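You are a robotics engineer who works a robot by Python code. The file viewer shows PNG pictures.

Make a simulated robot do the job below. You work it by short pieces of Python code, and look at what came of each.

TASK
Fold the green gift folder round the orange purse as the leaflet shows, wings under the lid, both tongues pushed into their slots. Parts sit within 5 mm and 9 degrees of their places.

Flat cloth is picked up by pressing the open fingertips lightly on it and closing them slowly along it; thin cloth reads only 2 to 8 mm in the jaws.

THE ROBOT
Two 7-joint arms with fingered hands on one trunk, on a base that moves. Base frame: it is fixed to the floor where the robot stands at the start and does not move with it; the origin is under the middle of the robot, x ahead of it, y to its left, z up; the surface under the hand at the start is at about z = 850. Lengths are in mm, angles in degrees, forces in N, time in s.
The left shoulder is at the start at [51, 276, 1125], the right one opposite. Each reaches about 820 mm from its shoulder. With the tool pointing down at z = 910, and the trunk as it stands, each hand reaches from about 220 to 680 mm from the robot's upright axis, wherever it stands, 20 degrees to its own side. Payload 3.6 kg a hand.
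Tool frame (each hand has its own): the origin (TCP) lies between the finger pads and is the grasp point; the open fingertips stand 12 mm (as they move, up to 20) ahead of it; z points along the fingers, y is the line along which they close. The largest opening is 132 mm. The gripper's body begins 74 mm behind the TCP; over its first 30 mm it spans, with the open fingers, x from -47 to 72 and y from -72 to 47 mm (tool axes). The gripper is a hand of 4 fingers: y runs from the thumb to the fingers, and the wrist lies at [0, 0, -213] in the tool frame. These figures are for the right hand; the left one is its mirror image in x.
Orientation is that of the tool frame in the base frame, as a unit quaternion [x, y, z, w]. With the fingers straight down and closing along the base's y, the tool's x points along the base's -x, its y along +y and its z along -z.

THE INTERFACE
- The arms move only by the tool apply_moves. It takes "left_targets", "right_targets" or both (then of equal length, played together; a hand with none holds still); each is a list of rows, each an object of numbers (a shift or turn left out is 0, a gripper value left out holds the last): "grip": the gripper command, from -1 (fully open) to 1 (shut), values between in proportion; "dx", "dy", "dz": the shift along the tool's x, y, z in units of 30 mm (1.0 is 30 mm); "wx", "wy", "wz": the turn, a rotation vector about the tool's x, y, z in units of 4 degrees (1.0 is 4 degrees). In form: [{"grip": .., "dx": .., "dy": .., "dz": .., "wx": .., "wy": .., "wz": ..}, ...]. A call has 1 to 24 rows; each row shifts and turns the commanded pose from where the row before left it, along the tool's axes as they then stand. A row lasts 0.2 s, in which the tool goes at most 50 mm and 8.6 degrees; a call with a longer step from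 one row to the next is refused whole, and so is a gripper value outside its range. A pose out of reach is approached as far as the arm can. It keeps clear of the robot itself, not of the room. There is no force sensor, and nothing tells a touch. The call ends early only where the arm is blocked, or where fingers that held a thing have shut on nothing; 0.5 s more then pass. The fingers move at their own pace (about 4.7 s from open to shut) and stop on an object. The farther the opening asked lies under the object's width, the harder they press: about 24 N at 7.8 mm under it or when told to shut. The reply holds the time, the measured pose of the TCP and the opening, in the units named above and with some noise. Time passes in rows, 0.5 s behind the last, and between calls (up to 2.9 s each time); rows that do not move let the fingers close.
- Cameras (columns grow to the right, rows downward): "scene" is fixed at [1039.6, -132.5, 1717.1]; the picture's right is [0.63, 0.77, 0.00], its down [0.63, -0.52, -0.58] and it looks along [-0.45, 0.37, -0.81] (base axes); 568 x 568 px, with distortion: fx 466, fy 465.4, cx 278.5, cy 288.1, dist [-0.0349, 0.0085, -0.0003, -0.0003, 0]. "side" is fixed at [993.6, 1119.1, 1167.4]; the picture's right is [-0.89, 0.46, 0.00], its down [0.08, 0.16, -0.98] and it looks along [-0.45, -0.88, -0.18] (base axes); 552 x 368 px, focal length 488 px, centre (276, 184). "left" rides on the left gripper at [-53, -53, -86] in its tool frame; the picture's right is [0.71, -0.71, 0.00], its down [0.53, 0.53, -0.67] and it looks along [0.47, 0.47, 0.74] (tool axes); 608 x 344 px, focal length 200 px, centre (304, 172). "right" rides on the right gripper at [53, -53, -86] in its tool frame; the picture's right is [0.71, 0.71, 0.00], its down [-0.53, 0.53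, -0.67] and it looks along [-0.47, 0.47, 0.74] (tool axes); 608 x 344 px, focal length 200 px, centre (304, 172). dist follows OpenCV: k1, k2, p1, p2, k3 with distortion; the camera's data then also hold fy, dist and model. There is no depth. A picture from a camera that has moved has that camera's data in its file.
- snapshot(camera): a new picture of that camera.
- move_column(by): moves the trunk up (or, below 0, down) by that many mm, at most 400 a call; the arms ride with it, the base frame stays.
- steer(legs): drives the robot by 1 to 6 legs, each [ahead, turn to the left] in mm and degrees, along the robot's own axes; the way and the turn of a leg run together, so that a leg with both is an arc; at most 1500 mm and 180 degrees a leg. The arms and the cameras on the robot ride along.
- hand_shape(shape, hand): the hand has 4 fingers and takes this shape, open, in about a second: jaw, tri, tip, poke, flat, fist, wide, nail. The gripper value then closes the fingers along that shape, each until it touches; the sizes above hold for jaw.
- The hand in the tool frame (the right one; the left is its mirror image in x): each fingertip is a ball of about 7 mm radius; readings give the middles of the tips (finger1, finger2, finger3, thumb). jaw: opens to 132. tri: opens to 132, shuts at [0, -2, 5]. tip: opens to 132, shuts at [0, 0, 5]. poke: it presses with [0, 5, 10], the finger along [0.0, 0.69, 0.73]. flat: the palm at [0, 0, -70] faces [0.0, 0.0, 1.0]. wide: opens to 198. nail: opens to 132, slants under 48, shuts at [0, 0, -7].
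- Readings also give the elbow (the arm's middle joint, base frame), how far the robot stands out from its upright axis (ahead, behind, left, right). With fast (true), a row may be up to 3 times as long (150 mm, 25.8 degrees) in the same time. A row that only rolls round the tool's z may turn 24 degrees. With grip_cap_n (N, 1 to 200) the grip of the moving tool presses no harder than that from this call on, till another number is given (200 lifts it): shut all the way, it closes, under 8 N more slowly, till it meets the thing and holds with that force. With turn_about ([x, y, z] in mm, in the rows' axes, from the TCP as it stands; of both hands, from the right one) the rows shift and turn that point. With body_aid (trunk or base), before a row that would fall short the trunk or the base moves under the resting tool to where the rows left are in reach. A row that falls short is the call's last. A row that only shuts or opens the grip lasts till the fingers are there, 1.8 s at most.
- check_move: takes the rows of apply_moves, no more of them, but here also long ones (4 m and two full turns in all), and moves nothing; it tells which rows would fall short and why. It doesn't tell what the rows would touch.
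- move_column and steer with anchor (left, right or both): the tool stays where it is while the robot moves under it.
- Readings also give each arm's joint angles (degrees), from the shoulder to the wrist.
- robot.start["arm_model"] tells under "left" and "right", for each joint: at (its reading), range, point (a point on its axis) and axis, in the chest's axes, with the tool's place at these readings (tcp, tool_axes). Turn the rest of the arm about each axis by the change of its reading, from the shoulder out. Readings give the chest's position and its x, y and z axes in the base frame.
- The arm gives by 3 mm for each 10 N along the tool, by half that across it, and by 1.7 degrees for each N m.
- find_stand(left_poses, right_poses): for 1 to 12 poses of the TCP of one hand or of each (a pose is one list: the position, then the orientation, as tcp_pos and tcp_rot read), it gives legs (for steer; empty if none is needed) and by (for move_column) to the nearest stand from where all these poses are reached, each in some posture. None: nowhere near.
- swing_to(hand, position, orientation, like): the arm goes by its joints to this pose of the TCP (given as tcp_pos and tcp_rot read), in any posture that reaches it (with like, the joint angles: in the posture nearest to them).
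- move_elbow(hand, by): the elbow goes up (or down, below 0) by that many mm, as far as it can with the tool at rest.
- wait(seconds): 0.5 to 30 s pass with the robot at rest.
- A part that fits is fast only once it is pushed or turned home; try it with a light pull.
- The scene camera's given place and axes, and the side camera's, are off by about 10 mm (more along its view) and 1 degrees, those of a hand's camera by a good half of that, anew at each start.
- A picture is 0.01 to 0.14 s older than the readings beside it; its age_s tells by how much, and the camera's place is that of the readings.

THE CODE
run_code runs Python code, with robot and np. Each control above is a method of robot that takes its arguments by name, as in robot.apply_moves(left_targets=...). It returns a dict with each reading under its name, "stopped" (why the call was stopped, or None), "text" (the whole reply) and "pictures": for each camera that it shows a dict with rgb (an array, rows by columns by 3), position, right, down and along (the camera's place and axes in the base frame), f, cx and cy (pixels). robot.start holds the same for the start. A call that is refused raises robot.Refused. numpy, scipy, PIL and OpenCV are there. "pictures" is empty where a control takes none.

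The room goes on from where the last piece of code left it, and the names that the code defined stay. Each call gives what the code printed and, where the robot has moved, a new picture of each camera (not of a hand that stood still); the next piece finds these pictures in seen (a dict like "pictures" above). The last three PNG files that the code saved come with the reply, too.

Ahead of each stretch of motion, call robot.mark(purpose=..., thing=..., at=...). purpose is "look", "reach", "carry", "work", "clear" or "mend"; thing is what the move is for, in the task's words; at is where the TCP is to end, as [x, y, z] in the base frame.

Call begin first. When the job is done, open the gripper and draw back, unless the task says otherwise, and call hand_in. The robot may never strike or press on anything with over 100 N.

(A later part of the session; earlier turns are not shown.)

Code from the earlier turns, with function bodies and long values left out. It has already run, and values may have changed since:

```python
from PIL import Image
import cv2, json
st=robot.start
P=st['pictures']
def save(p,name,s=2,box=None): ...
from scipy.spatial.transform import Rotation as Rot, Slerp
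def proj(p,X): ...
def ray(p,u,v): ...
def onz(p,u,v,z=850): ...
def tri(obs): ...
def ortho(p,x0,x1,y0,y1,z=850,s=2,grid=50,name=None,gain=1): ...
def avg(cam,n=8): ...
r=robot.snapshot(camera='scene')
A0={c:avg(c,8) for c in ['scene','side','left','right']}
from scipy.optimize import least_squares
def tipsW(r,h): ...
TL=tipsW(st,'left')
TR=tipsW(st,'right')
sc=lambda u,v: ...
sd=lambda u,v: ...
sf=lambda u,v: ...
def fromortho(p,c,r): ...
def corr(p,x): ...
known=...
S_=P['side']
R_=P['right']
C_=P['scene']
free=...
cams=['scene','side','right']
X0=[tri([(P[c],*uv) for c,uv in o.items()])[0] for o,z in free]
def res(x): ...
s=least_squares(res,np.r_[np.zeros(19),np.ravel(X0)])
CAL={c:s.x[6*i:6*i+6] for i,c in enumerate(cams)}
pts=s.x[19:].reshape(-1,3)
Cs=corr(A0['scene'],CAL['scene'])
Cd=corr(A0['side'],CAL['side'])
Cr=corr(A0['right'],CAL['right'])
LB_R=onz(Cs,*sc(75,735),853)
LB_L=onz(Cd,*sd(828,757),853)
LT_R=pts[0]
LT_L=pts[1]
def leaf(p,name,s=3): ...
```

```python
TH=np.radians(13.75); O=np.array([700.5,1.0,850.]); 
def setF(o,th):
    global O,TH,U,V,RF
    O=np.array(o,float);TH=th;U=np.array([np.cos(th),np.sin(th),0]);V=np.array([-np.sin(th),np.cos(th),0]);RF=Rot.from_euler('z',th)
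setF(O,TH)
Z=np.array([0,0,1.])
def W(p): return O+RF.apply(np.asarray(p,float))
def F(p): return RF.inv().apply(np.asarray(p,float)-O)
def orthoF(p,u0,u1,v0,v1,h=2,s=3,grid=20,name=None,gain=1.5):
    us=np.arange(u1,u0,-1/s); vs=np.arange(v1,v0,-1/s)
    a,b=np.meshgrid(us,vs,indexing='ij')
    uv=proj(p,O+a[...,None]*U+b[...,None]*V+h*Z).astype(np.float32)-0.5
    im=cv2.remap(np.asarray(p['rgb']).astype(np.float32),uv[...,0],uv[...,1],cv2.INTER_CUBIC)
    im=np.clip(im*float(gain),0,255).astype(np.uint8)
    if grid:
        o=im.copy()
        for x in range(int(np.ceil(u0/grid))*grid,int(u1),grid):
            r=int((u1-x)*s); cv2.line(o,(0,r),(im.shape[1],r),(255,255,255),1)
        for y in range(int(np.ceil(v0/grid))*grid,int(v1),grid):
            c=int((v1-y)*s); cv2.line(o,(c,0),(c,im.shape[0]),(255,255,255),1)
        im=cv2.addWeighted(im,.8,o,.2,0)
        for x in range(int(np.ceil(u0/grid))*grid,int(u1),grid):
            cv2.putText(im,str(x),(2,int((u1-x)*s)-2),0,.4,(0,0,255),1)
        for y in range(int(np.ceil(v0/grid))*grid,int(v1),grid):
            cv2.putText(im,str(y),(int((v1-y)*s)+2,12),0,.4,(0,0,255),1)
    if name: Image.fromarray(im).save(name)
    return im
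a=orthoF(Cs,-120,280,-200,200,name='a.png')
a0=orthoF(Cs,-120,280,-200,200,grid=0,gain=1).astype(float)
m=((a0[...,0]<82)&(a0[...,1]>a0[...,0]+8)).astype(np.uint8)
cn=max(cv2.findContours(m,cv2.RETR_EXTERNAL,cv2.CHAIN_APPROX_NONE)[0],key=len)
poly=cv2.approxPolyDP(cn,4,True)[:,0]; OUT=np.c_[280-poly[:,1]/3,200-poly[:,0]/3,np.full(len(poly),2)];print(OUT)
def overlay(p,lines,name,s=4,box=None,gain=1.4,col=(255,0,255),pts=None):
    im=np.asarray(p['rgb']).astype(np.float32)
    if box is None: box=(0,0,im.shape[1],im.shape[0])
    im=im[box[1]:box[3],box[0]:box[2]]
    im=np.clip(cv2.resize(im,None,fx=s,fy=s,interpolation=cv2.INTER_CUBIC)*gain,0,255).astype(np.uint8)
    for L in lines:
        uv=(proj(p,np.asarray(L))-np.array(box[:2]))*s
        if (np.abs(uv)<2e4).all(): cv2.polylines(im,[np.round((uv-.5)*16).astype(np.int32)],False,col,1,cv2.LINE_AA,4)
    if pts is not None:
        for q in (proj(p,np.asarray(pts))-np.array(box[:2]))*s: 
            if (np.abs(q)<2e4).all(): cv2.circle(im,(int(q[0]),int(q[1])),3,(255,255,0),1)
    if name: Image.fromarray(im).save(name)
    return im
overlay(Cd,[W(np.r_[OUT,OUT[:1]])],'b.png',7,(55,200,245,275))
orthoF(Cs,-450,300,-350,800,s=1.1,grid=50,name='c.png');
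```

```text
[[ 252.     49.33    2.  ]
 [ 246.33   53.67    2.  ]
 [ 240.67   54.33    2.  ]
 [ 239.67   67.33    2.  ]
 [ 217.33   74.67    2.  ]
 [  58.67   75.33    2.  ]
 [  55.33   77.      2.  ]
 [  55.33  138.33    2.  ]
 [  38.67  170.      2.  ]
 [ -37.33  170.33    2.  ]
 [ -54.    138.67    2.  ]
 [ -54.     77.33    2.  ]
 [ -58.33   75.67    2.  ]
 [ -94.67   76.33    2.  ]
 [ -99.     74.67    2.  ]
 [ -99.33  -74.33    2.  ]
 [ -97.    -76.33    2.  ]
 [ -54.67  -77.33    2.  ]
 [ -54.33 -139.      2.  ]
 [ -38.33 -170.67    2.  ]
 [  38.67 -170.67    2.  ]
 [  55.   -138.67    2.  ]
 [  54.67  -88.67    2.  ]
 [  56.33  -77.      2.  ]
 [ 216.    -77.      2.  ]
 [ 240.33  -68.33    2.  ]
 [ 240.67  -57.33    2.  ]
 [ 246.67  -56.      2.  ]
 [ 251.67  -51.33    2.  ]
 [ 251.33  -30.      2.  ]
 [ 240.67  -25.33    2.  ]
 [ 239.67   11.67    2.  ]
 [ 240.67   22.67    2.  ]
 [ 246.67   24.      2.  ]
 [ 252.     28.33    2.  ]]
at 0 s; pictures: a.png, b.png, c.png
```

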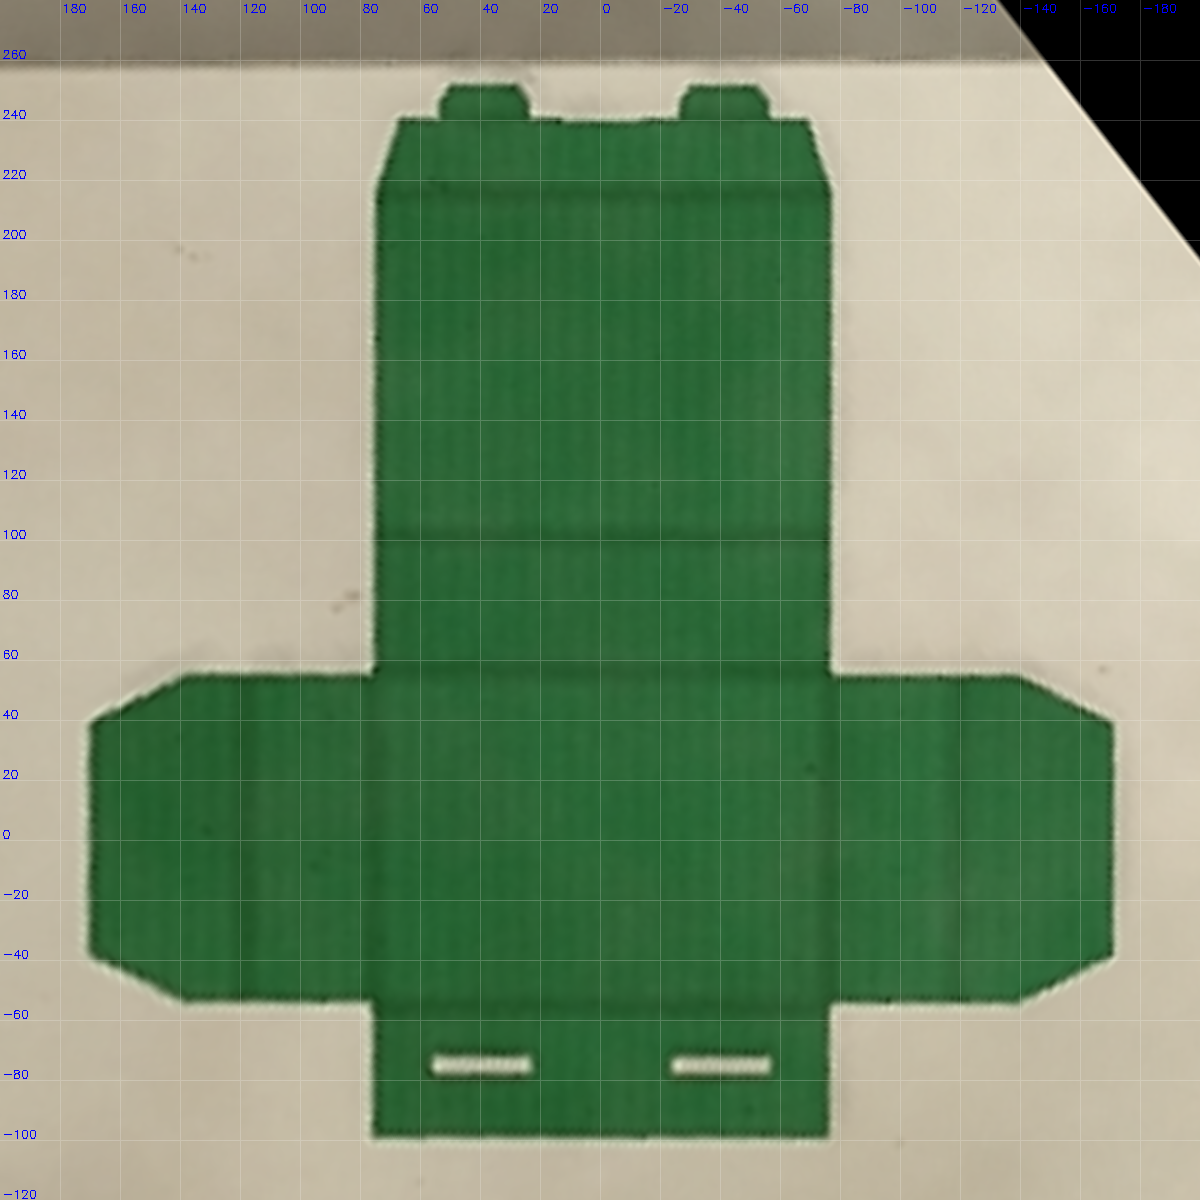

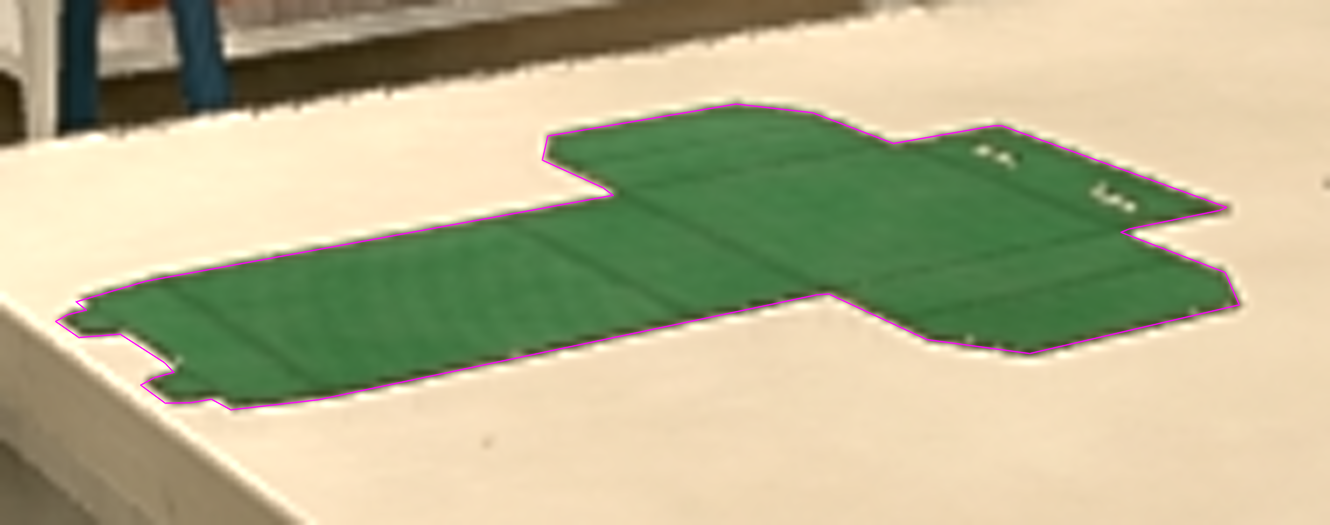

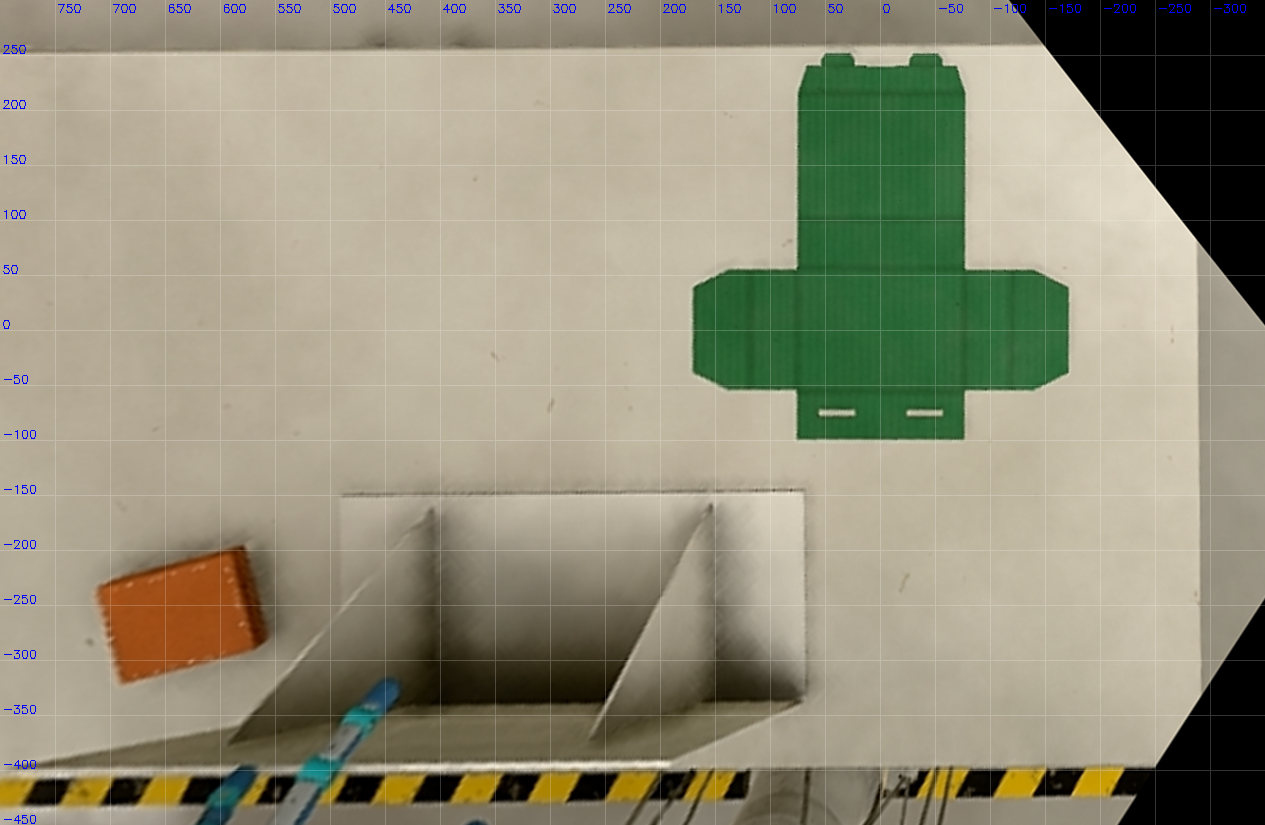

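```python
AM=st['arm_model']
def fk(h,q):
    m=AM[h];R=np.eye(3);t=np.zeros(3);pts=[]
    for i in range(7):
        a=np.array(m['axis'][i]);p=np.array(m['point'][i])
        pts.append(R@p+t)
        Ri=cv2.Rodrigues(a/np.linalg.norm(a)*np.radians(q[i]-m['at'][i]))[0]
        t=R@(p-Ri@p)+t;R=R@Ri
    return R@np.array(m['tcp'])+t,R@np.array(m['tool_axes']).T,np.array(pts)
def chest(r): return np.array(r['chest position']),np.array(r['chest axes']).T
def ik(h,pos,rot,ch,q0=None,w=0.01):
    c,Rc=ch;pt=Rc.T@(np.asarray(pos)-c);Rt=Rc.T@rot.as_matrix()
    rg=np.array(AM[h]['range']);q0=np.clip(np.array(AM[h]['at'] if q0 is None else q0,float),rg[:,0]+1,rg[:,1]-1)
    def f(q):
        p,R,_=fk(h,q);return np.r_[p-pt,np.degrees(Rot.from_matrix(R@Rt.T).as_rotvec())*3,(q-q0)*w]
    s=least_squares(f,q0,bounds=(rg[:,0],rg[:,1]),max_nfev=60)
    return s.x,np.linalg.norm(s.fun[:6]),fk(h,s.x)[2]@Rc.T+c
for h in AM:
    p=np.array(AM[h]['point']);print(np.linalg.norm(p[3]-p[1]),np.linalg.norm(p[5]-p[3]))
DOWN=Rot.from_quat([0,1,0,0])
def yaw(a): return Rot.from_euler('z',a,degrees=True)*DOWN
orthoF(Cs,-1200,1200,-1500,1500,h=-850,s=.4,grid=200,name='a.png')
orthoF(Cr,-1500,1500,-2000,1000,h=-850,s=.35,grid=200,name='b.png')
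save(A0['side'],'c.png',2.4)
```

```text
313.41646414954016 289.5213981729157
313.41049759061997 289.4042674184332
at 0 s; pictures: a.png, b.png, c.png
```

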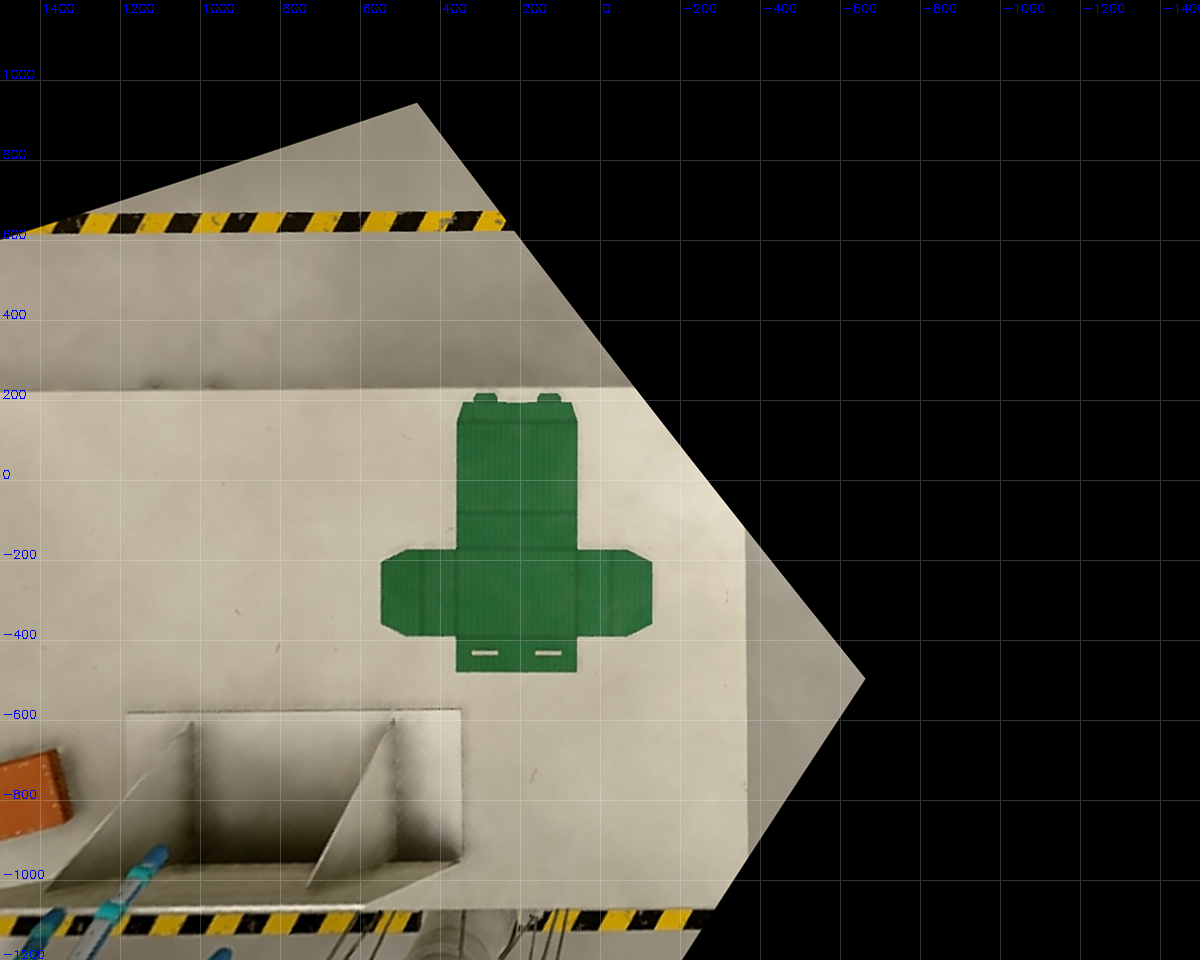

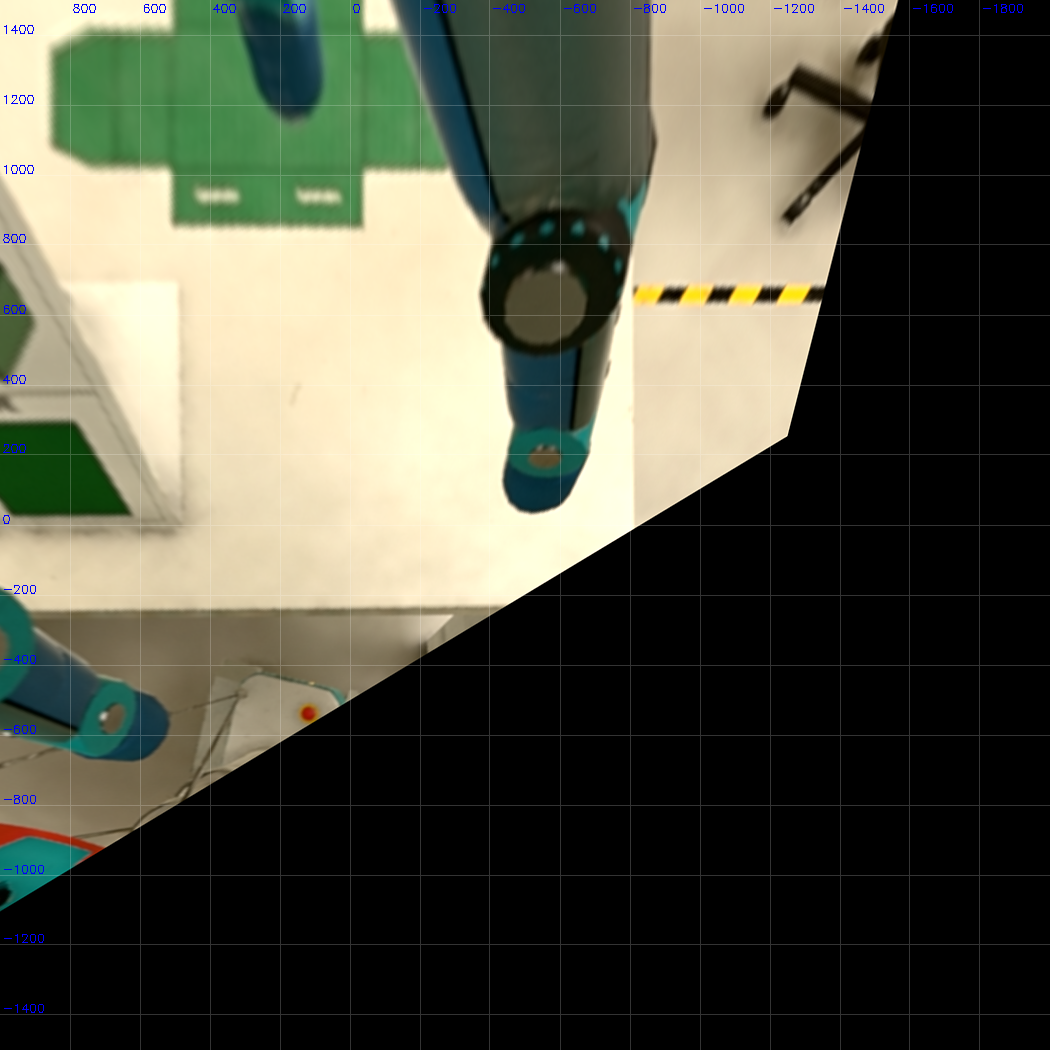

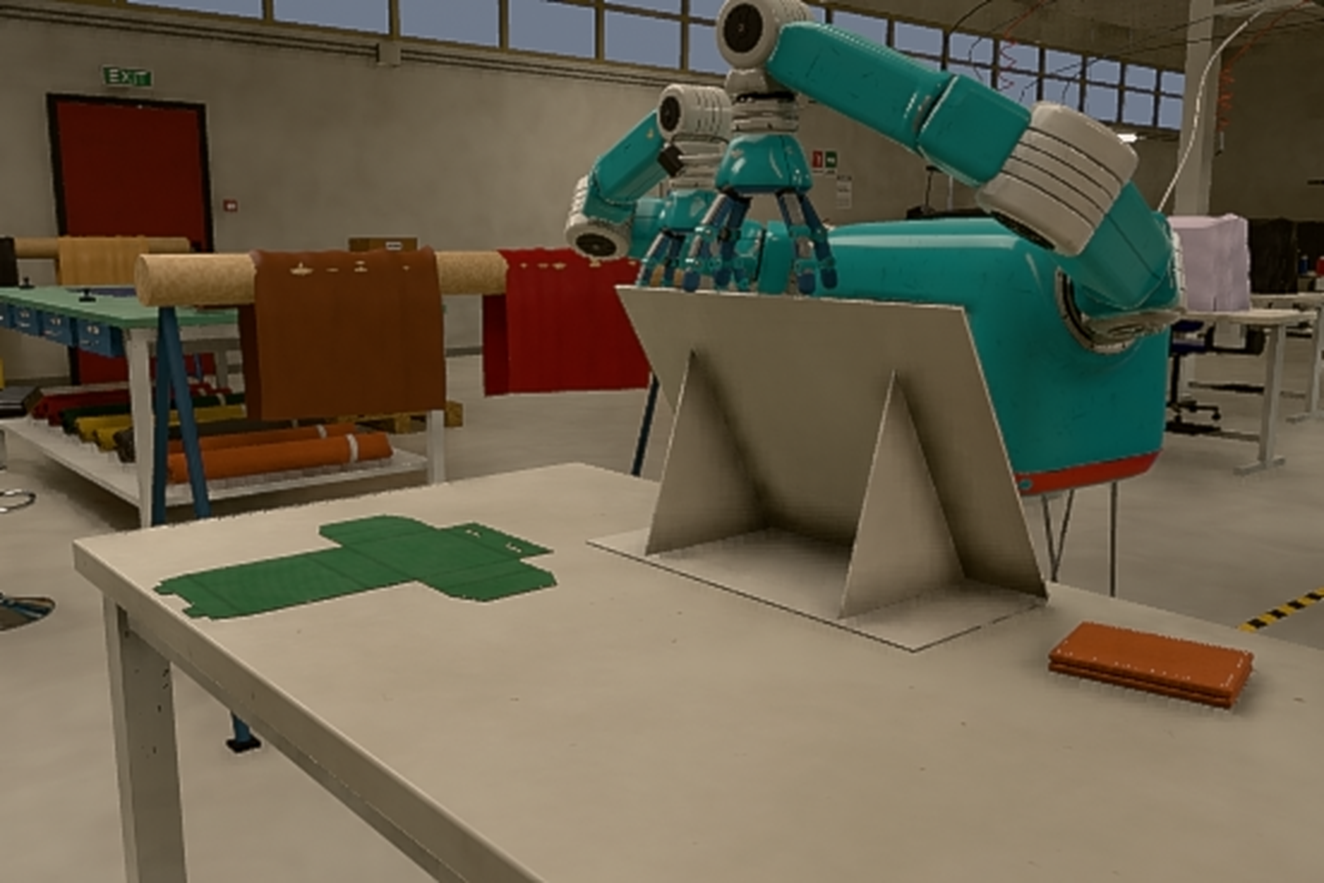

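```python
pc=[tri([(Cs,*sc(*a)),(Cd,*sd(*b))]) for a,b in [((740,190),(1170,848)),((858,221),(1132,910)),((797,335),(830,852)),((672,300),(887,797))]]
for x,e in pc: print(x,F(x),e)
PC=np.array([onz(Cs,*sc(*a),z=871) for a in [(740,189),(859,221),(798,335),(671,300)]]);print(PC,PC.mean(0),[np.linalg.norm(PC[i]-PC[i-1]) for i in range(4)],[np.degrees(np.arctan2(*(PC[i]-PC[i-1])[1::-1])) for i in range(4)])
print('trestle foot',F(onz(Cd,242/2.4,745/2.4,0)),'stool',F(onz(Cd,20/2.4,615/2.4,0)))
print('table corners',F(onz(Cd,74/2.4,540/2.4,851)),F(onz(Cd,577/2.4,463/2.4,851)))
def onu(p,uu,vv,u):
    d=ray(p,uu,vv);o=F(p['position']);d=RF.inv().apply(d);return o+d*(u-o[0])/d[0]
for u in (240,230,220): print(onu(Cd,104/2.4,620/2.4,u),onu(Cd,122/2.4,640/2.4,u))
CMD={h:[np.array(st[h+'_tcp_pos']),Rot.from_quat(st[h+'_tcp_rot'])] for h in('left','right')}
LAST=st
def interp(a,b,n,ease=False):
    sl=Slerp([0,1],Rot.concatenate([a[1],b[1]]));out=[]
    for i in range(1,n+1):
        t=i/n
        if ease: t=.5*t+.5*(3*t*t-2*t**3)
        out.append((np.asarray(a[0])*(1-t)+np.asarray(b[0])*t,sl(min(t,1))))
    return out
def rows(h,poses,start=None):
    p,R=start or CMD[h];out=[]
    for q in poses:
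        d=R.inv().apply(np.asarray(q[0])-p)/30;w=np.degrees((R.inv()*q[1]).as_rotvec())/4
        r=dict(zip(['dx','dy','dz','wx','wy','wz'],map(float,np.r_[d,w])))
        if len(q)>2 and q[2] is not None: r['grip']=float(q[2])
        out.append(r);p,R=np.asarray(q[0]),q[1]
    return out
def show(r,hs=('left','right')):
    print('t',r['t'],'stopped',r['stopped'])
    for h in hs:
        p=np.array(r[h+'_tcp_pos']);R=Rot.from_quat(r[h+'_tcp_rot'])
        print(h,'F',F(p),'err',RF.inv().apply(p-CMD[h][0]),RF.inv().apply(np.degrees((R*CMD[h][1].inv()).as_rotvec())),'w',r[h+'_gripper_width'],'q',r[h+'_joint angles'],'\n   tips',r[h+'_fingertips'])
def sync(r=None,hs=('left','right')):
    r=r or LAST
    for h in hs: CMD[h]=[np.array(r[h+'_tcp_pos']),Rot.from_quat(r[h+'_tcp_rot'])]
def go(left=None,right=None,check=False,quiet=False,**kw):
    global LAST
    d={h:list(v) for h,v in(('left',left),('right',right)) if v}
    n=max(len(v) for v in d.values())
    for h in d: d[h]+=[d[h][-1][:2]]*(n-len(d[h]))
    if check:
        r=robot.check_move(**{h+'_targets':rows(h,v if n<=24 else v[(n-1)%2::2]) for h,v in d.items()});print(r['text']);return r
    for i in range(0,n,24):
        r=robot.apply_moves(**{h+'_targets':rows(h,v[i:i+24]) for h,v in d.items()},**kw)
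        for h,v in d.items(): CMD[h]=[np.array(v[i:i+24][-1][0],float),v[i:i+24][-1][1]]
        LAST=r
        if r['stopped']: print(r['text']);break
    if not quiet: show(r,d.keys())
    return r
ch=chest(st)
for dz in (0,100,200):
    c2=(ch[0]+[0,0,dz],ch[1])
    print(dz,ik('right',[275,90,1110],yaw(-5),c2)[:2],ik('left',[300,540,860],yaw(28),c2)[:2],ik('left',[300,540,1150],yaw(28),c2)[:2])
go(right=interp(CMD['right'],([275,90,1110],yaw(-5)),8),check=True);
print(robot.find_stand(left_poses=[list(W([0,0,10]))+list(yaw(14).as_quat())])['text'])
```

```text
[239.51 581.66 865.54] [-309.77  673.59   15.54] [1.2, 1.2]
[316.9  623.51 866.32] [-224.65  695.85   16.32] [1.6, 1.6]
[375.06 516.33 864.29] [-193.62  577.91   14.29] [1.2, 1.2]
[297.15 473.28 864.13] [-279.54  554.62   14.13] [0.9, 0.9]
[[242.23 578.9  871.  ]
 [319.34 621.42 871.  ]
 [379.24 512.66 871.  ]
 [301.58 468.54 871.  ]] [310.6  545.38 871.  ] [np.float64(125.31014285054613), np.float64(88.0512651200928), np.float64(124.17442294205068), np.float64(89.31676579034003)] [np.float64(118.26954288026792), np.float64(28.877979634830822), np.float64(-61.15538176349277), np.float64(-150.39796743224582)]
trestle foot [ -337.32 -1545.34  -850.  ] stool [ -159.18 -2906.46  -850.  ]
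table corners [ 257.85 -287.93    1.  ] [-386.68 -280.2     1.  ]
[ 240.   -270.57  -86.11] [ 240.   -207.49  -90.9 ]
[ 230.   -311.97  -99.19] [ 230.   -246.87 -104.14]
[ 220.   -353.38 -112.27] [ 220.   -286.25 -117.37]
0 (array([ 114.37,   11.97,  -54.38,   88.81,  109.22, -105.02,   21.67]), np.float64(0.00215765831138239)) (array([ 64.38, 113.37, -87.16, 116.66, -80.98,  60.57, -46.93]), np.float64(0.005114069302929859)) (array([ 87.63, 113.64, -57.05,  98.68, -65.84, 115.  , -49.07]), np.float64(0.003642203934484529))
100 (array([103.11,   9.44, -61.16,  97.57,  98.86, -99.11,  25.31]), np.float64(0.0017117567016011516)) (array([ 48.86, 102.38, -85.45, 110.8 , -90.01,  47.76, -41.9 ]), np.float64(0.0055079034480624706)) (array([ 85.08, 119.76, -73.15, 110.73, -68.07,  95.18, -50.43]), np.float64(0.0036387164103946954))
200 (array([ 91.75,   6.39, -69.6 , 100.24,  86.57, -94.36,  25.84]), np.float64(0.0018723264689874436)) (array([ 34.79,  88.57, -79.61,  98.89, -98.37,  41.34, -39.31]), np.float64(0.005489493655469851)) (array([ -3.55,  76.5 ,  27.98, 113.31, -94.39, 115.  , -44.74]), np.float64(0.007456973919425557))
every row is in reach
right fingertips at the last pose, as now bent (base frame): [[202.0, 96.0, 1106.0], [280.0, 162.0, 1106.0], [345.0, 84.0, 1106.0], [267.0, 17.0, 1106.0]]
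legs: [[0.0, -26.6], [167.7, 0.0], [0.0, 11.6]]
by: 0.0
at 0 s; pictures: scene, side
```

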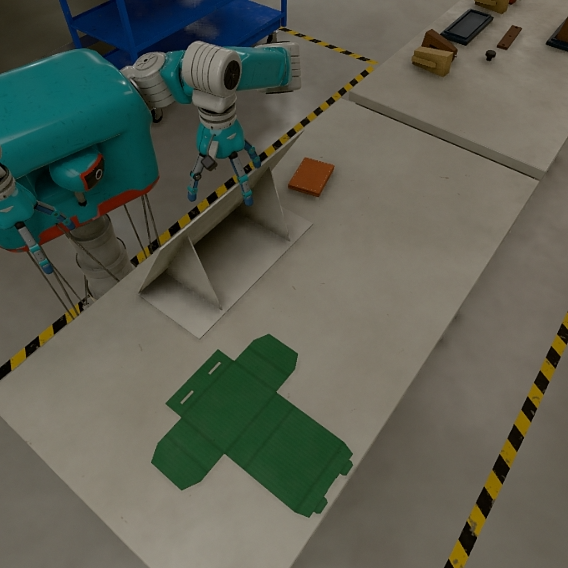

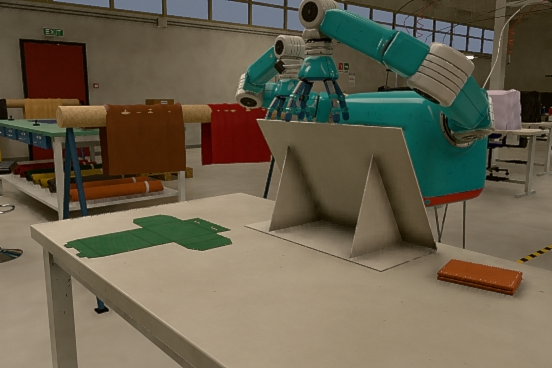

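```python
robot.mark(purpose='reach',thing='orange purse',at=[307,549,960])
r=robot.move_column(by=100);LAST=r;print(r['text'])
r=robot.hand_shape(shape='wide',hand='left');LAST=r
robot.mark(purpose='look',thing='leaflet',at=[288,150,1090])
r=robot.hand_shape(shape='wide',hand='right');LAST=r;sync();show(r)
from scipy.interpolate import PchipInterpolator
from scipy.spatial.transform import RotationSpline
def path(h,wps,v=35,w=6,start=None,n=None):
    a=[start or CMD[h]]+list(wps)
    ps=np.array([x[0] for x in a],float);Rs=Rot.concatenate([x[1] for x in a])
    d=[max(np.linalg.norm(ps[i+1]-ps[i])/v,np.degrees((Rs[i].inv()*Rs[i+1]).magnitude())/w,1e-3) for i in range(len(a)-1)]
    s=np.r_[0,np.cumsum(d)];n=n or max(1,int(np.ceil(s[-1])))
    t=np.arange(1,n+1)/n;t=(.6*t+.4*(3*t*t-2*t**3))*s[-1];t=np.minimum(t,s[-1])
    pp=PchipInterpolator(s,ps)(t);rr=Slerp(s,Rs)(t)
    return [(pp[i],rr[i]) for i in range(n)]
pl=path('left',[([350,490,1195],yaw(20)),([307,560,1100],yaw(29)),([307,549,960],yaw(29))],n=20)
pr=path('right',[([300,-10,1150],yaw(-8)),([288,150,1090],yaw(-20))],n=20)
go(left=pl,right=pr,check=True);
for p,R in pl: print(F(p),F(R.apply(np.array(r['left_fingertips']))+p)[[0,3]].ravel())
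```

```text
t: 1.8
left_tcp_pos: [438.5, 202.7, 1227.0]
left_tcp_rot: [0.0, 1.0, -0.001, -0.002]
left_gripper_width: 131.8
left_shape: jaw
left_fingertips: [[-73.0, 0.2, 5.0], [0.4, 73.2, 4.9], [73.3, 0.0, 4.9], [0.5, -73.3, 5.0]]
left_joint angles: [95.2, 54.1, -51.7, 93.1, -73.3, 115.3, -24.4]
left_elbow: [306.8, 423.5, 1312.5]
right_tcp_pos: [324.1, -142.8, 1190.9]
right_tcp_rot: [0.0, 1.0, 0.0, -0.001]
right_gripper_width: 131.7
right_shape: jaw
right_fingertips: [[71.8, -0.4, 5.9], [-0.3, 71.5, 5.4], [-71.8, 0.5, 4.8], [-0.1, -72.9, 4.6]]
right_joint angles: [90.8, 48.3, -44.3, 118.0, 113.8, -112.1, 5.4]
right_elbow: [317.5, -407.0, 1286.6]
trunk travel left (down, up): [-481.0, 195.0]
robot x, y, heading: [0.7, -0.3, -0.1]
stands out: [519.0, 250.0, 498.0, 477.0]
chest position: [2.8, -0.0, 1204.6]
chest axes: [[0.9999, 0.0, -0.0147], [0.0, 1.0, 0.0], [0.0147, 0.0, 0.9999]]
t 3.6 stopped None
left F [-207.06  258.63  378.2 ] err [0. 0. 0.] [0. 0. 0.] w 197.4 q [95.3, 54.1, -51.6, 93.1, -73.2, 115.3, -24.4] 
   tips [[-101.8, -0.5, -14.8], [0.1, 101.4, -14.2], [101.7, -0.3, -14.9], [-0.2, -104.8, -17.7]]
right F [-399.86  -51.33  343.  ] err [0. 0. 0.] [0. 0. 0.] w 193.5 q [90.9, 48.4, -44.2, 117.9, 113.9, -112.2, 5.3] 
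   tips [[103.6, -0.2, -16.9], [0.7, 103.5, -17.2], [-105.0, 0.0, -17.2], [-0.1, -104.7, -17.9]]
right hand would fall short: row 19, 20 (row 19: the arm would meet the robot's body; short by 6.0 mm and 0.0 degrees; the last pose is in reach with the trunk moved by -200.0 mm; with body_aid the robot looks for a place from which the rows are in reach)
left fingertips at the last pose, as now bent (base frame): [[395.0, 599.0, 978.0], [257.0, 639.0, 977.0], [217.0, 500.0, 977.0], [357.0, 458.0, 980.0]]
right fingertips at the last pose, as now bent (base frame): [[189.0, 186.0, 1108.0], [323.0, 248.0, 1108.0], [385.0, 115.0, 1108.0], [252.0, 53.0, 1109.0]]
[-206.36  281.74  378.07] [-107.05  259.22  392.67 -228.83  179.41  395.96]
[-205.86  307.89  377.58] [-106.03  287.87  392.2  -225.76  205.02  395.45]
[-205.71  336.32  376.6 ] [-105.34  319.13  391.23 -222.68  232.93  394.46]
[-206.01  366.33  375.02] [-105.17  352.26  389.67 -219.77  262.46  392.86]
[-206.89  397.22  372.72] [-105.63  386.53  387.39 -217.17  292.95  390.54]
[-208.41  428.37  369.64] [-106.84  421.26  384.33 -215.    323.79  387.43]
[-210.64  459.18  365.71] [-108.88  455.83  380.42 -213.37  354.43  383.48]
[-213.59  489.14  360.91] [-111.78  489.67  375.64 -212.33  384.36  378.66]
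[-217.28  517.81  355.24] [-115.57  522.3   370.   -211.94  413.15  372.97]
[-221.66  544.81  348.74] [-120.21  553.3   363.53 -212.21  440.44  366.45]
[-227.16  570.76  339.67] [-126.14  583.38  354.47 -213.46  466.86  357.37]
[-235.61  598.7   318.44] [-135.21  615.55  333.24 -217.55  495.46  336.14]
[-244.    622.47  289.54] [-144.38  643.46  304.34 -221.69  520.07  307.24]
[-248.95  635.48  259.63] [-150.25  660.43  274.43 -222.57  534.06  277.33]
[-249.36  636.48  232.66] [-151.02  662.77  247.46 -221.61  535.42  250.36]
[-249.47  636.07  205.79] [-151.12  662.36  220.59 -221.71  535.01  223.49]
[-249.76  634.85  179.35] [-151.42  661.14  194.15 -222.    533.79  197.05]
[-250.3   632.65  154.07] [-151.95  658.95  168.87 -222.54  531.6   171.77]
[-251.06  629.55  130.71] [-152.71  655.84  145.51 -223.3   528.49  148.41]
[-251.97  625.82  110.  ] [-153.62  652.12  124.8  -224.21  524.77  127.7 ]
at 4 s; pictures: scene, right, left, side
```

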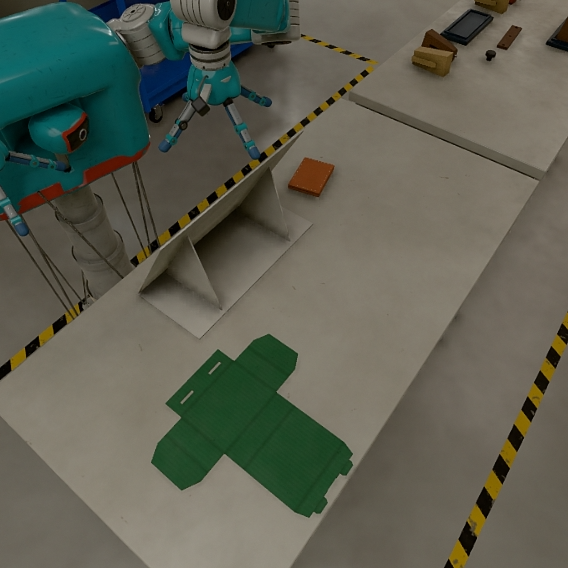

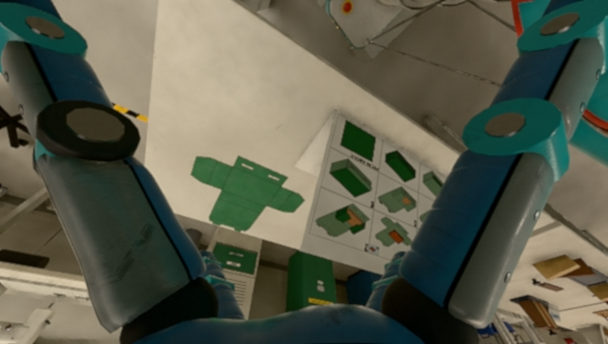

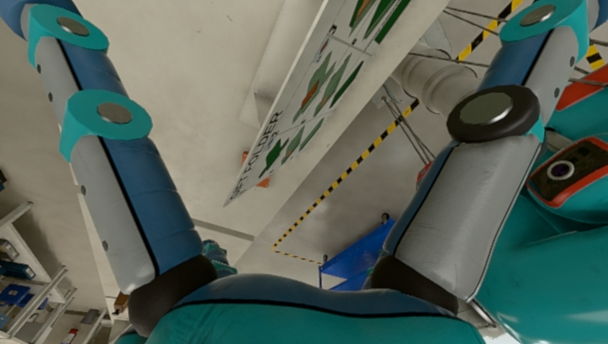

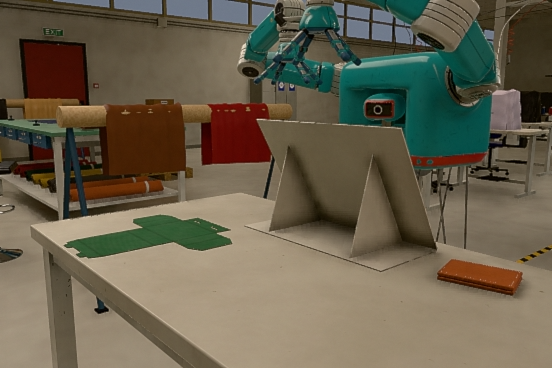

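```python
A1={c:avg(c,6) for c in ['scene','side','left','right']};R1=LAST
pl=path('left',[([350,490,1195],yaw(20)),([307,556,1100],yaw(29)),([307,549,950],yaw(29))],n=18)
pl=[(p,R,-0.65) for p,R in pl]
pr=path('right',[([315,-20,1155],yaw(-5)),([308,100,1095],yaw(-10))],n=18)
r=go(left=pl,right=pr,check=True)
if 'every row' in r['text']:
    robot.mark(purpose='look',thing='leaflet',at=[308,100,1095])
    go(left=pl,right=pr)
    A2={c:avg(c,8) for c in ['scene','side','left','right']};R2=LAST
    leaf(A2['right'],'a.png',3)
```

```text
every row is in reach
left fingertips at the last pose, as now bent (base frame): [[395.0, 599.0, 968.0], [257.0, 639.0, 967.0], [217.0, 500.0, 967.0], [357.0, 459.0, 970.0]]
right fingertips at the last pose, as now bent (base frame): [[205.0, 118.0, 1113.0], [325.0, 203.0, 1113.0], [410.0, 82.0, 1113.0], [289.0, -2.0, 1114.0]]
t 8.4 stopped None
left F [-251.05  626.63  102.9 ] err [0.92 0.8  2.9 ] [ 0.    0.   -0.15] w 163.5 q [65.4, 110.4, -90.2, 112.5, -80.7, 60.8, -47.9] 
   tips [[-87.7, -0.5, -5.0], [0.0, 88.7, -5.2], [87.9, -0.2, -4.6], [0.0, -89.1, -5.1]]
right F [-359.83  188.84  245.8 ] err [-2.11 -0.62  0.8 ] [-0.07  0.15  0.24] w 195.6 q [106.9, 11.0, -70.4, 90.0, 103.5, -90.2, 21.0] 
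   tips [[104.1, 0.2, -17.9], [0.7, 103.1, -18.0], [-104.3, -0.5, -18.0], [-0.2, -105.3, -18.5]]
at 8 s; pictures: scene, right, left, side, a.png
```

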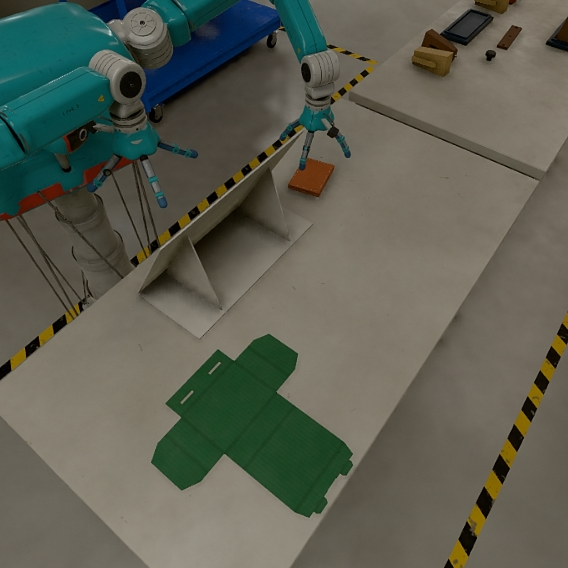

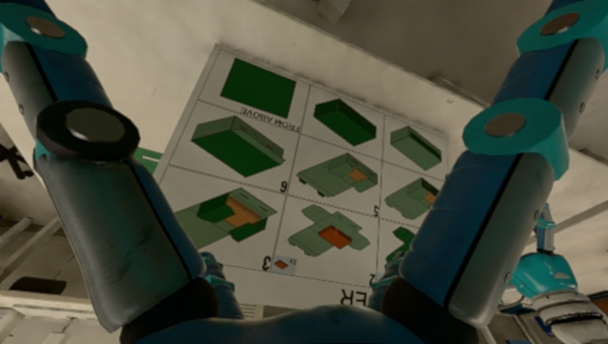

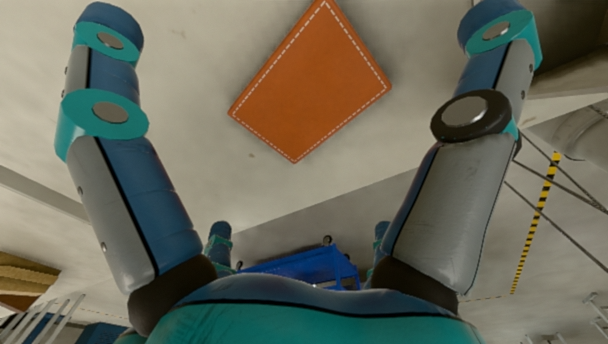

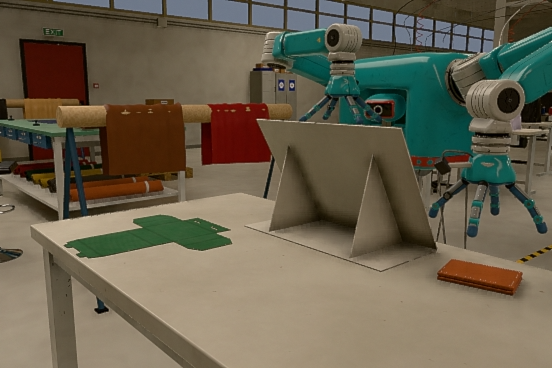

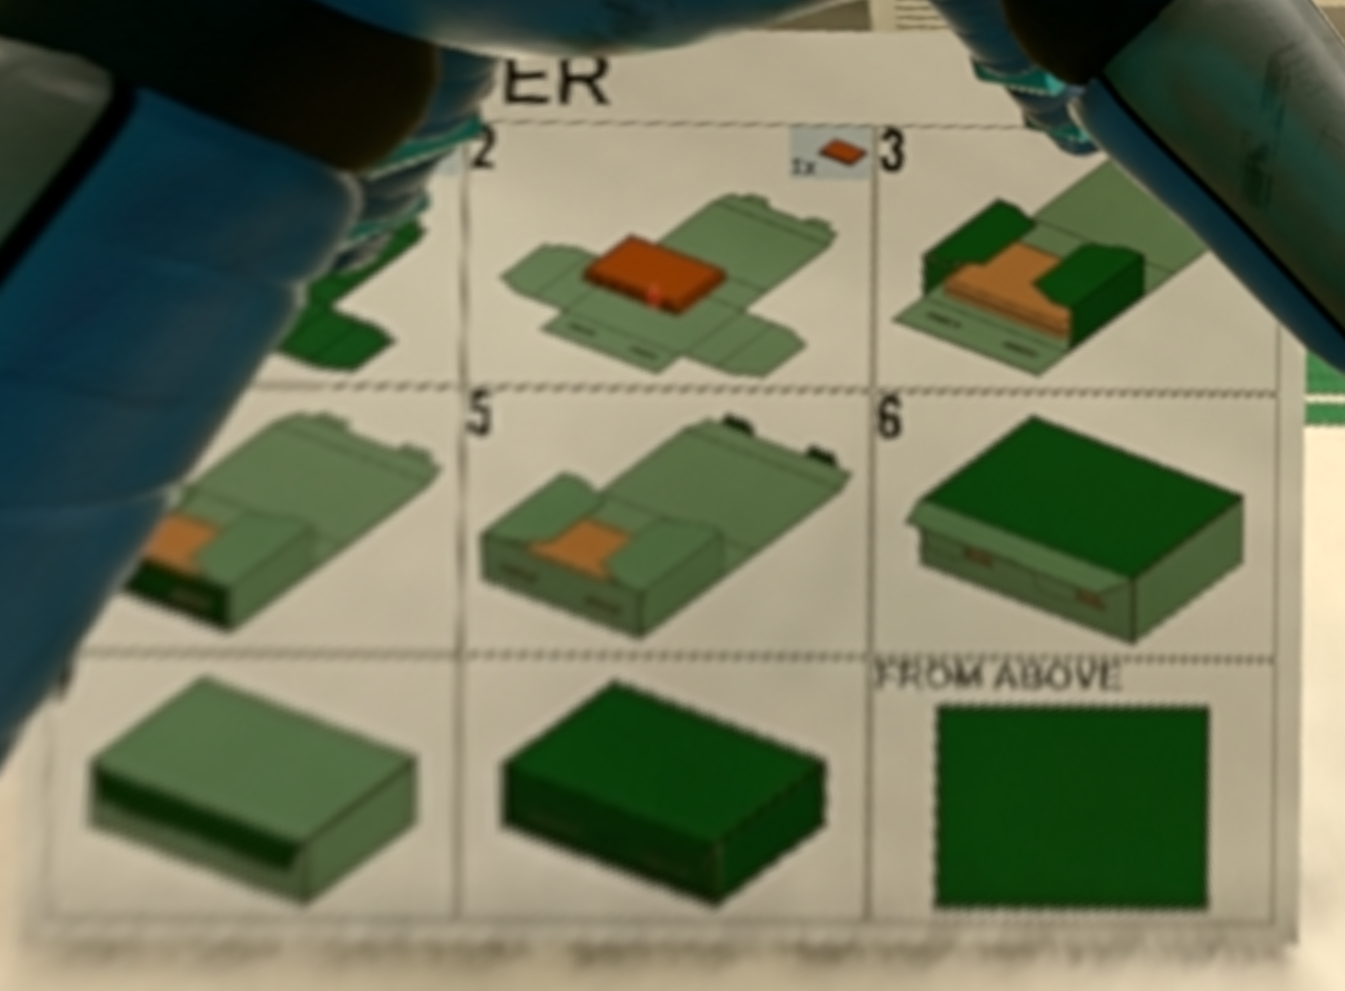

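```python
leaf(A2['right'],'t.png',7)
im=Image.open('t.png');k=7/3
im.crop((int(460*k),int(120*k),int(1290*k),int(660*k))).save('a.png')
import os;os.remove('t.png')
ortho(A2['left'],220,400,460,640,z=865,s=5,grid=20,name='b.png',gain=1.4);
save(A2['left'],'c.png',6,(40,0,200,170))
r=robot.snapshot(camera='left');print(r.keys(), A2['left']['position'],R2['left_tcp_pos'])
for A,Rr in((A0,st),(A1,R1),(A2,R2)):
  for h in('left','right'):
    print(h,Rot.from_quat(Rr[h+'_tcp_rot']).inv().apply(A[h]['position']-Rr[h+'_tcp_pos']))
```

```text
dict_keys(['stopped', 'text', 'taken', 'pictures']) [ 380.1  528.8 1040.3] [307.7, 550.0, 952.9]
left [-54.93 -54.27 -86.2 ]
right [ 52.8 -53.7 -87. ]
left [-53.43 -54.57 -86.5 ]
right [ 52.3 -53.4 -86.1]
left [-53.18 -53.5  -87.4 ]
right [ 52.04 -51.92 -85.09]
at 8 s; pictures: a.png, b.png, c.png
```

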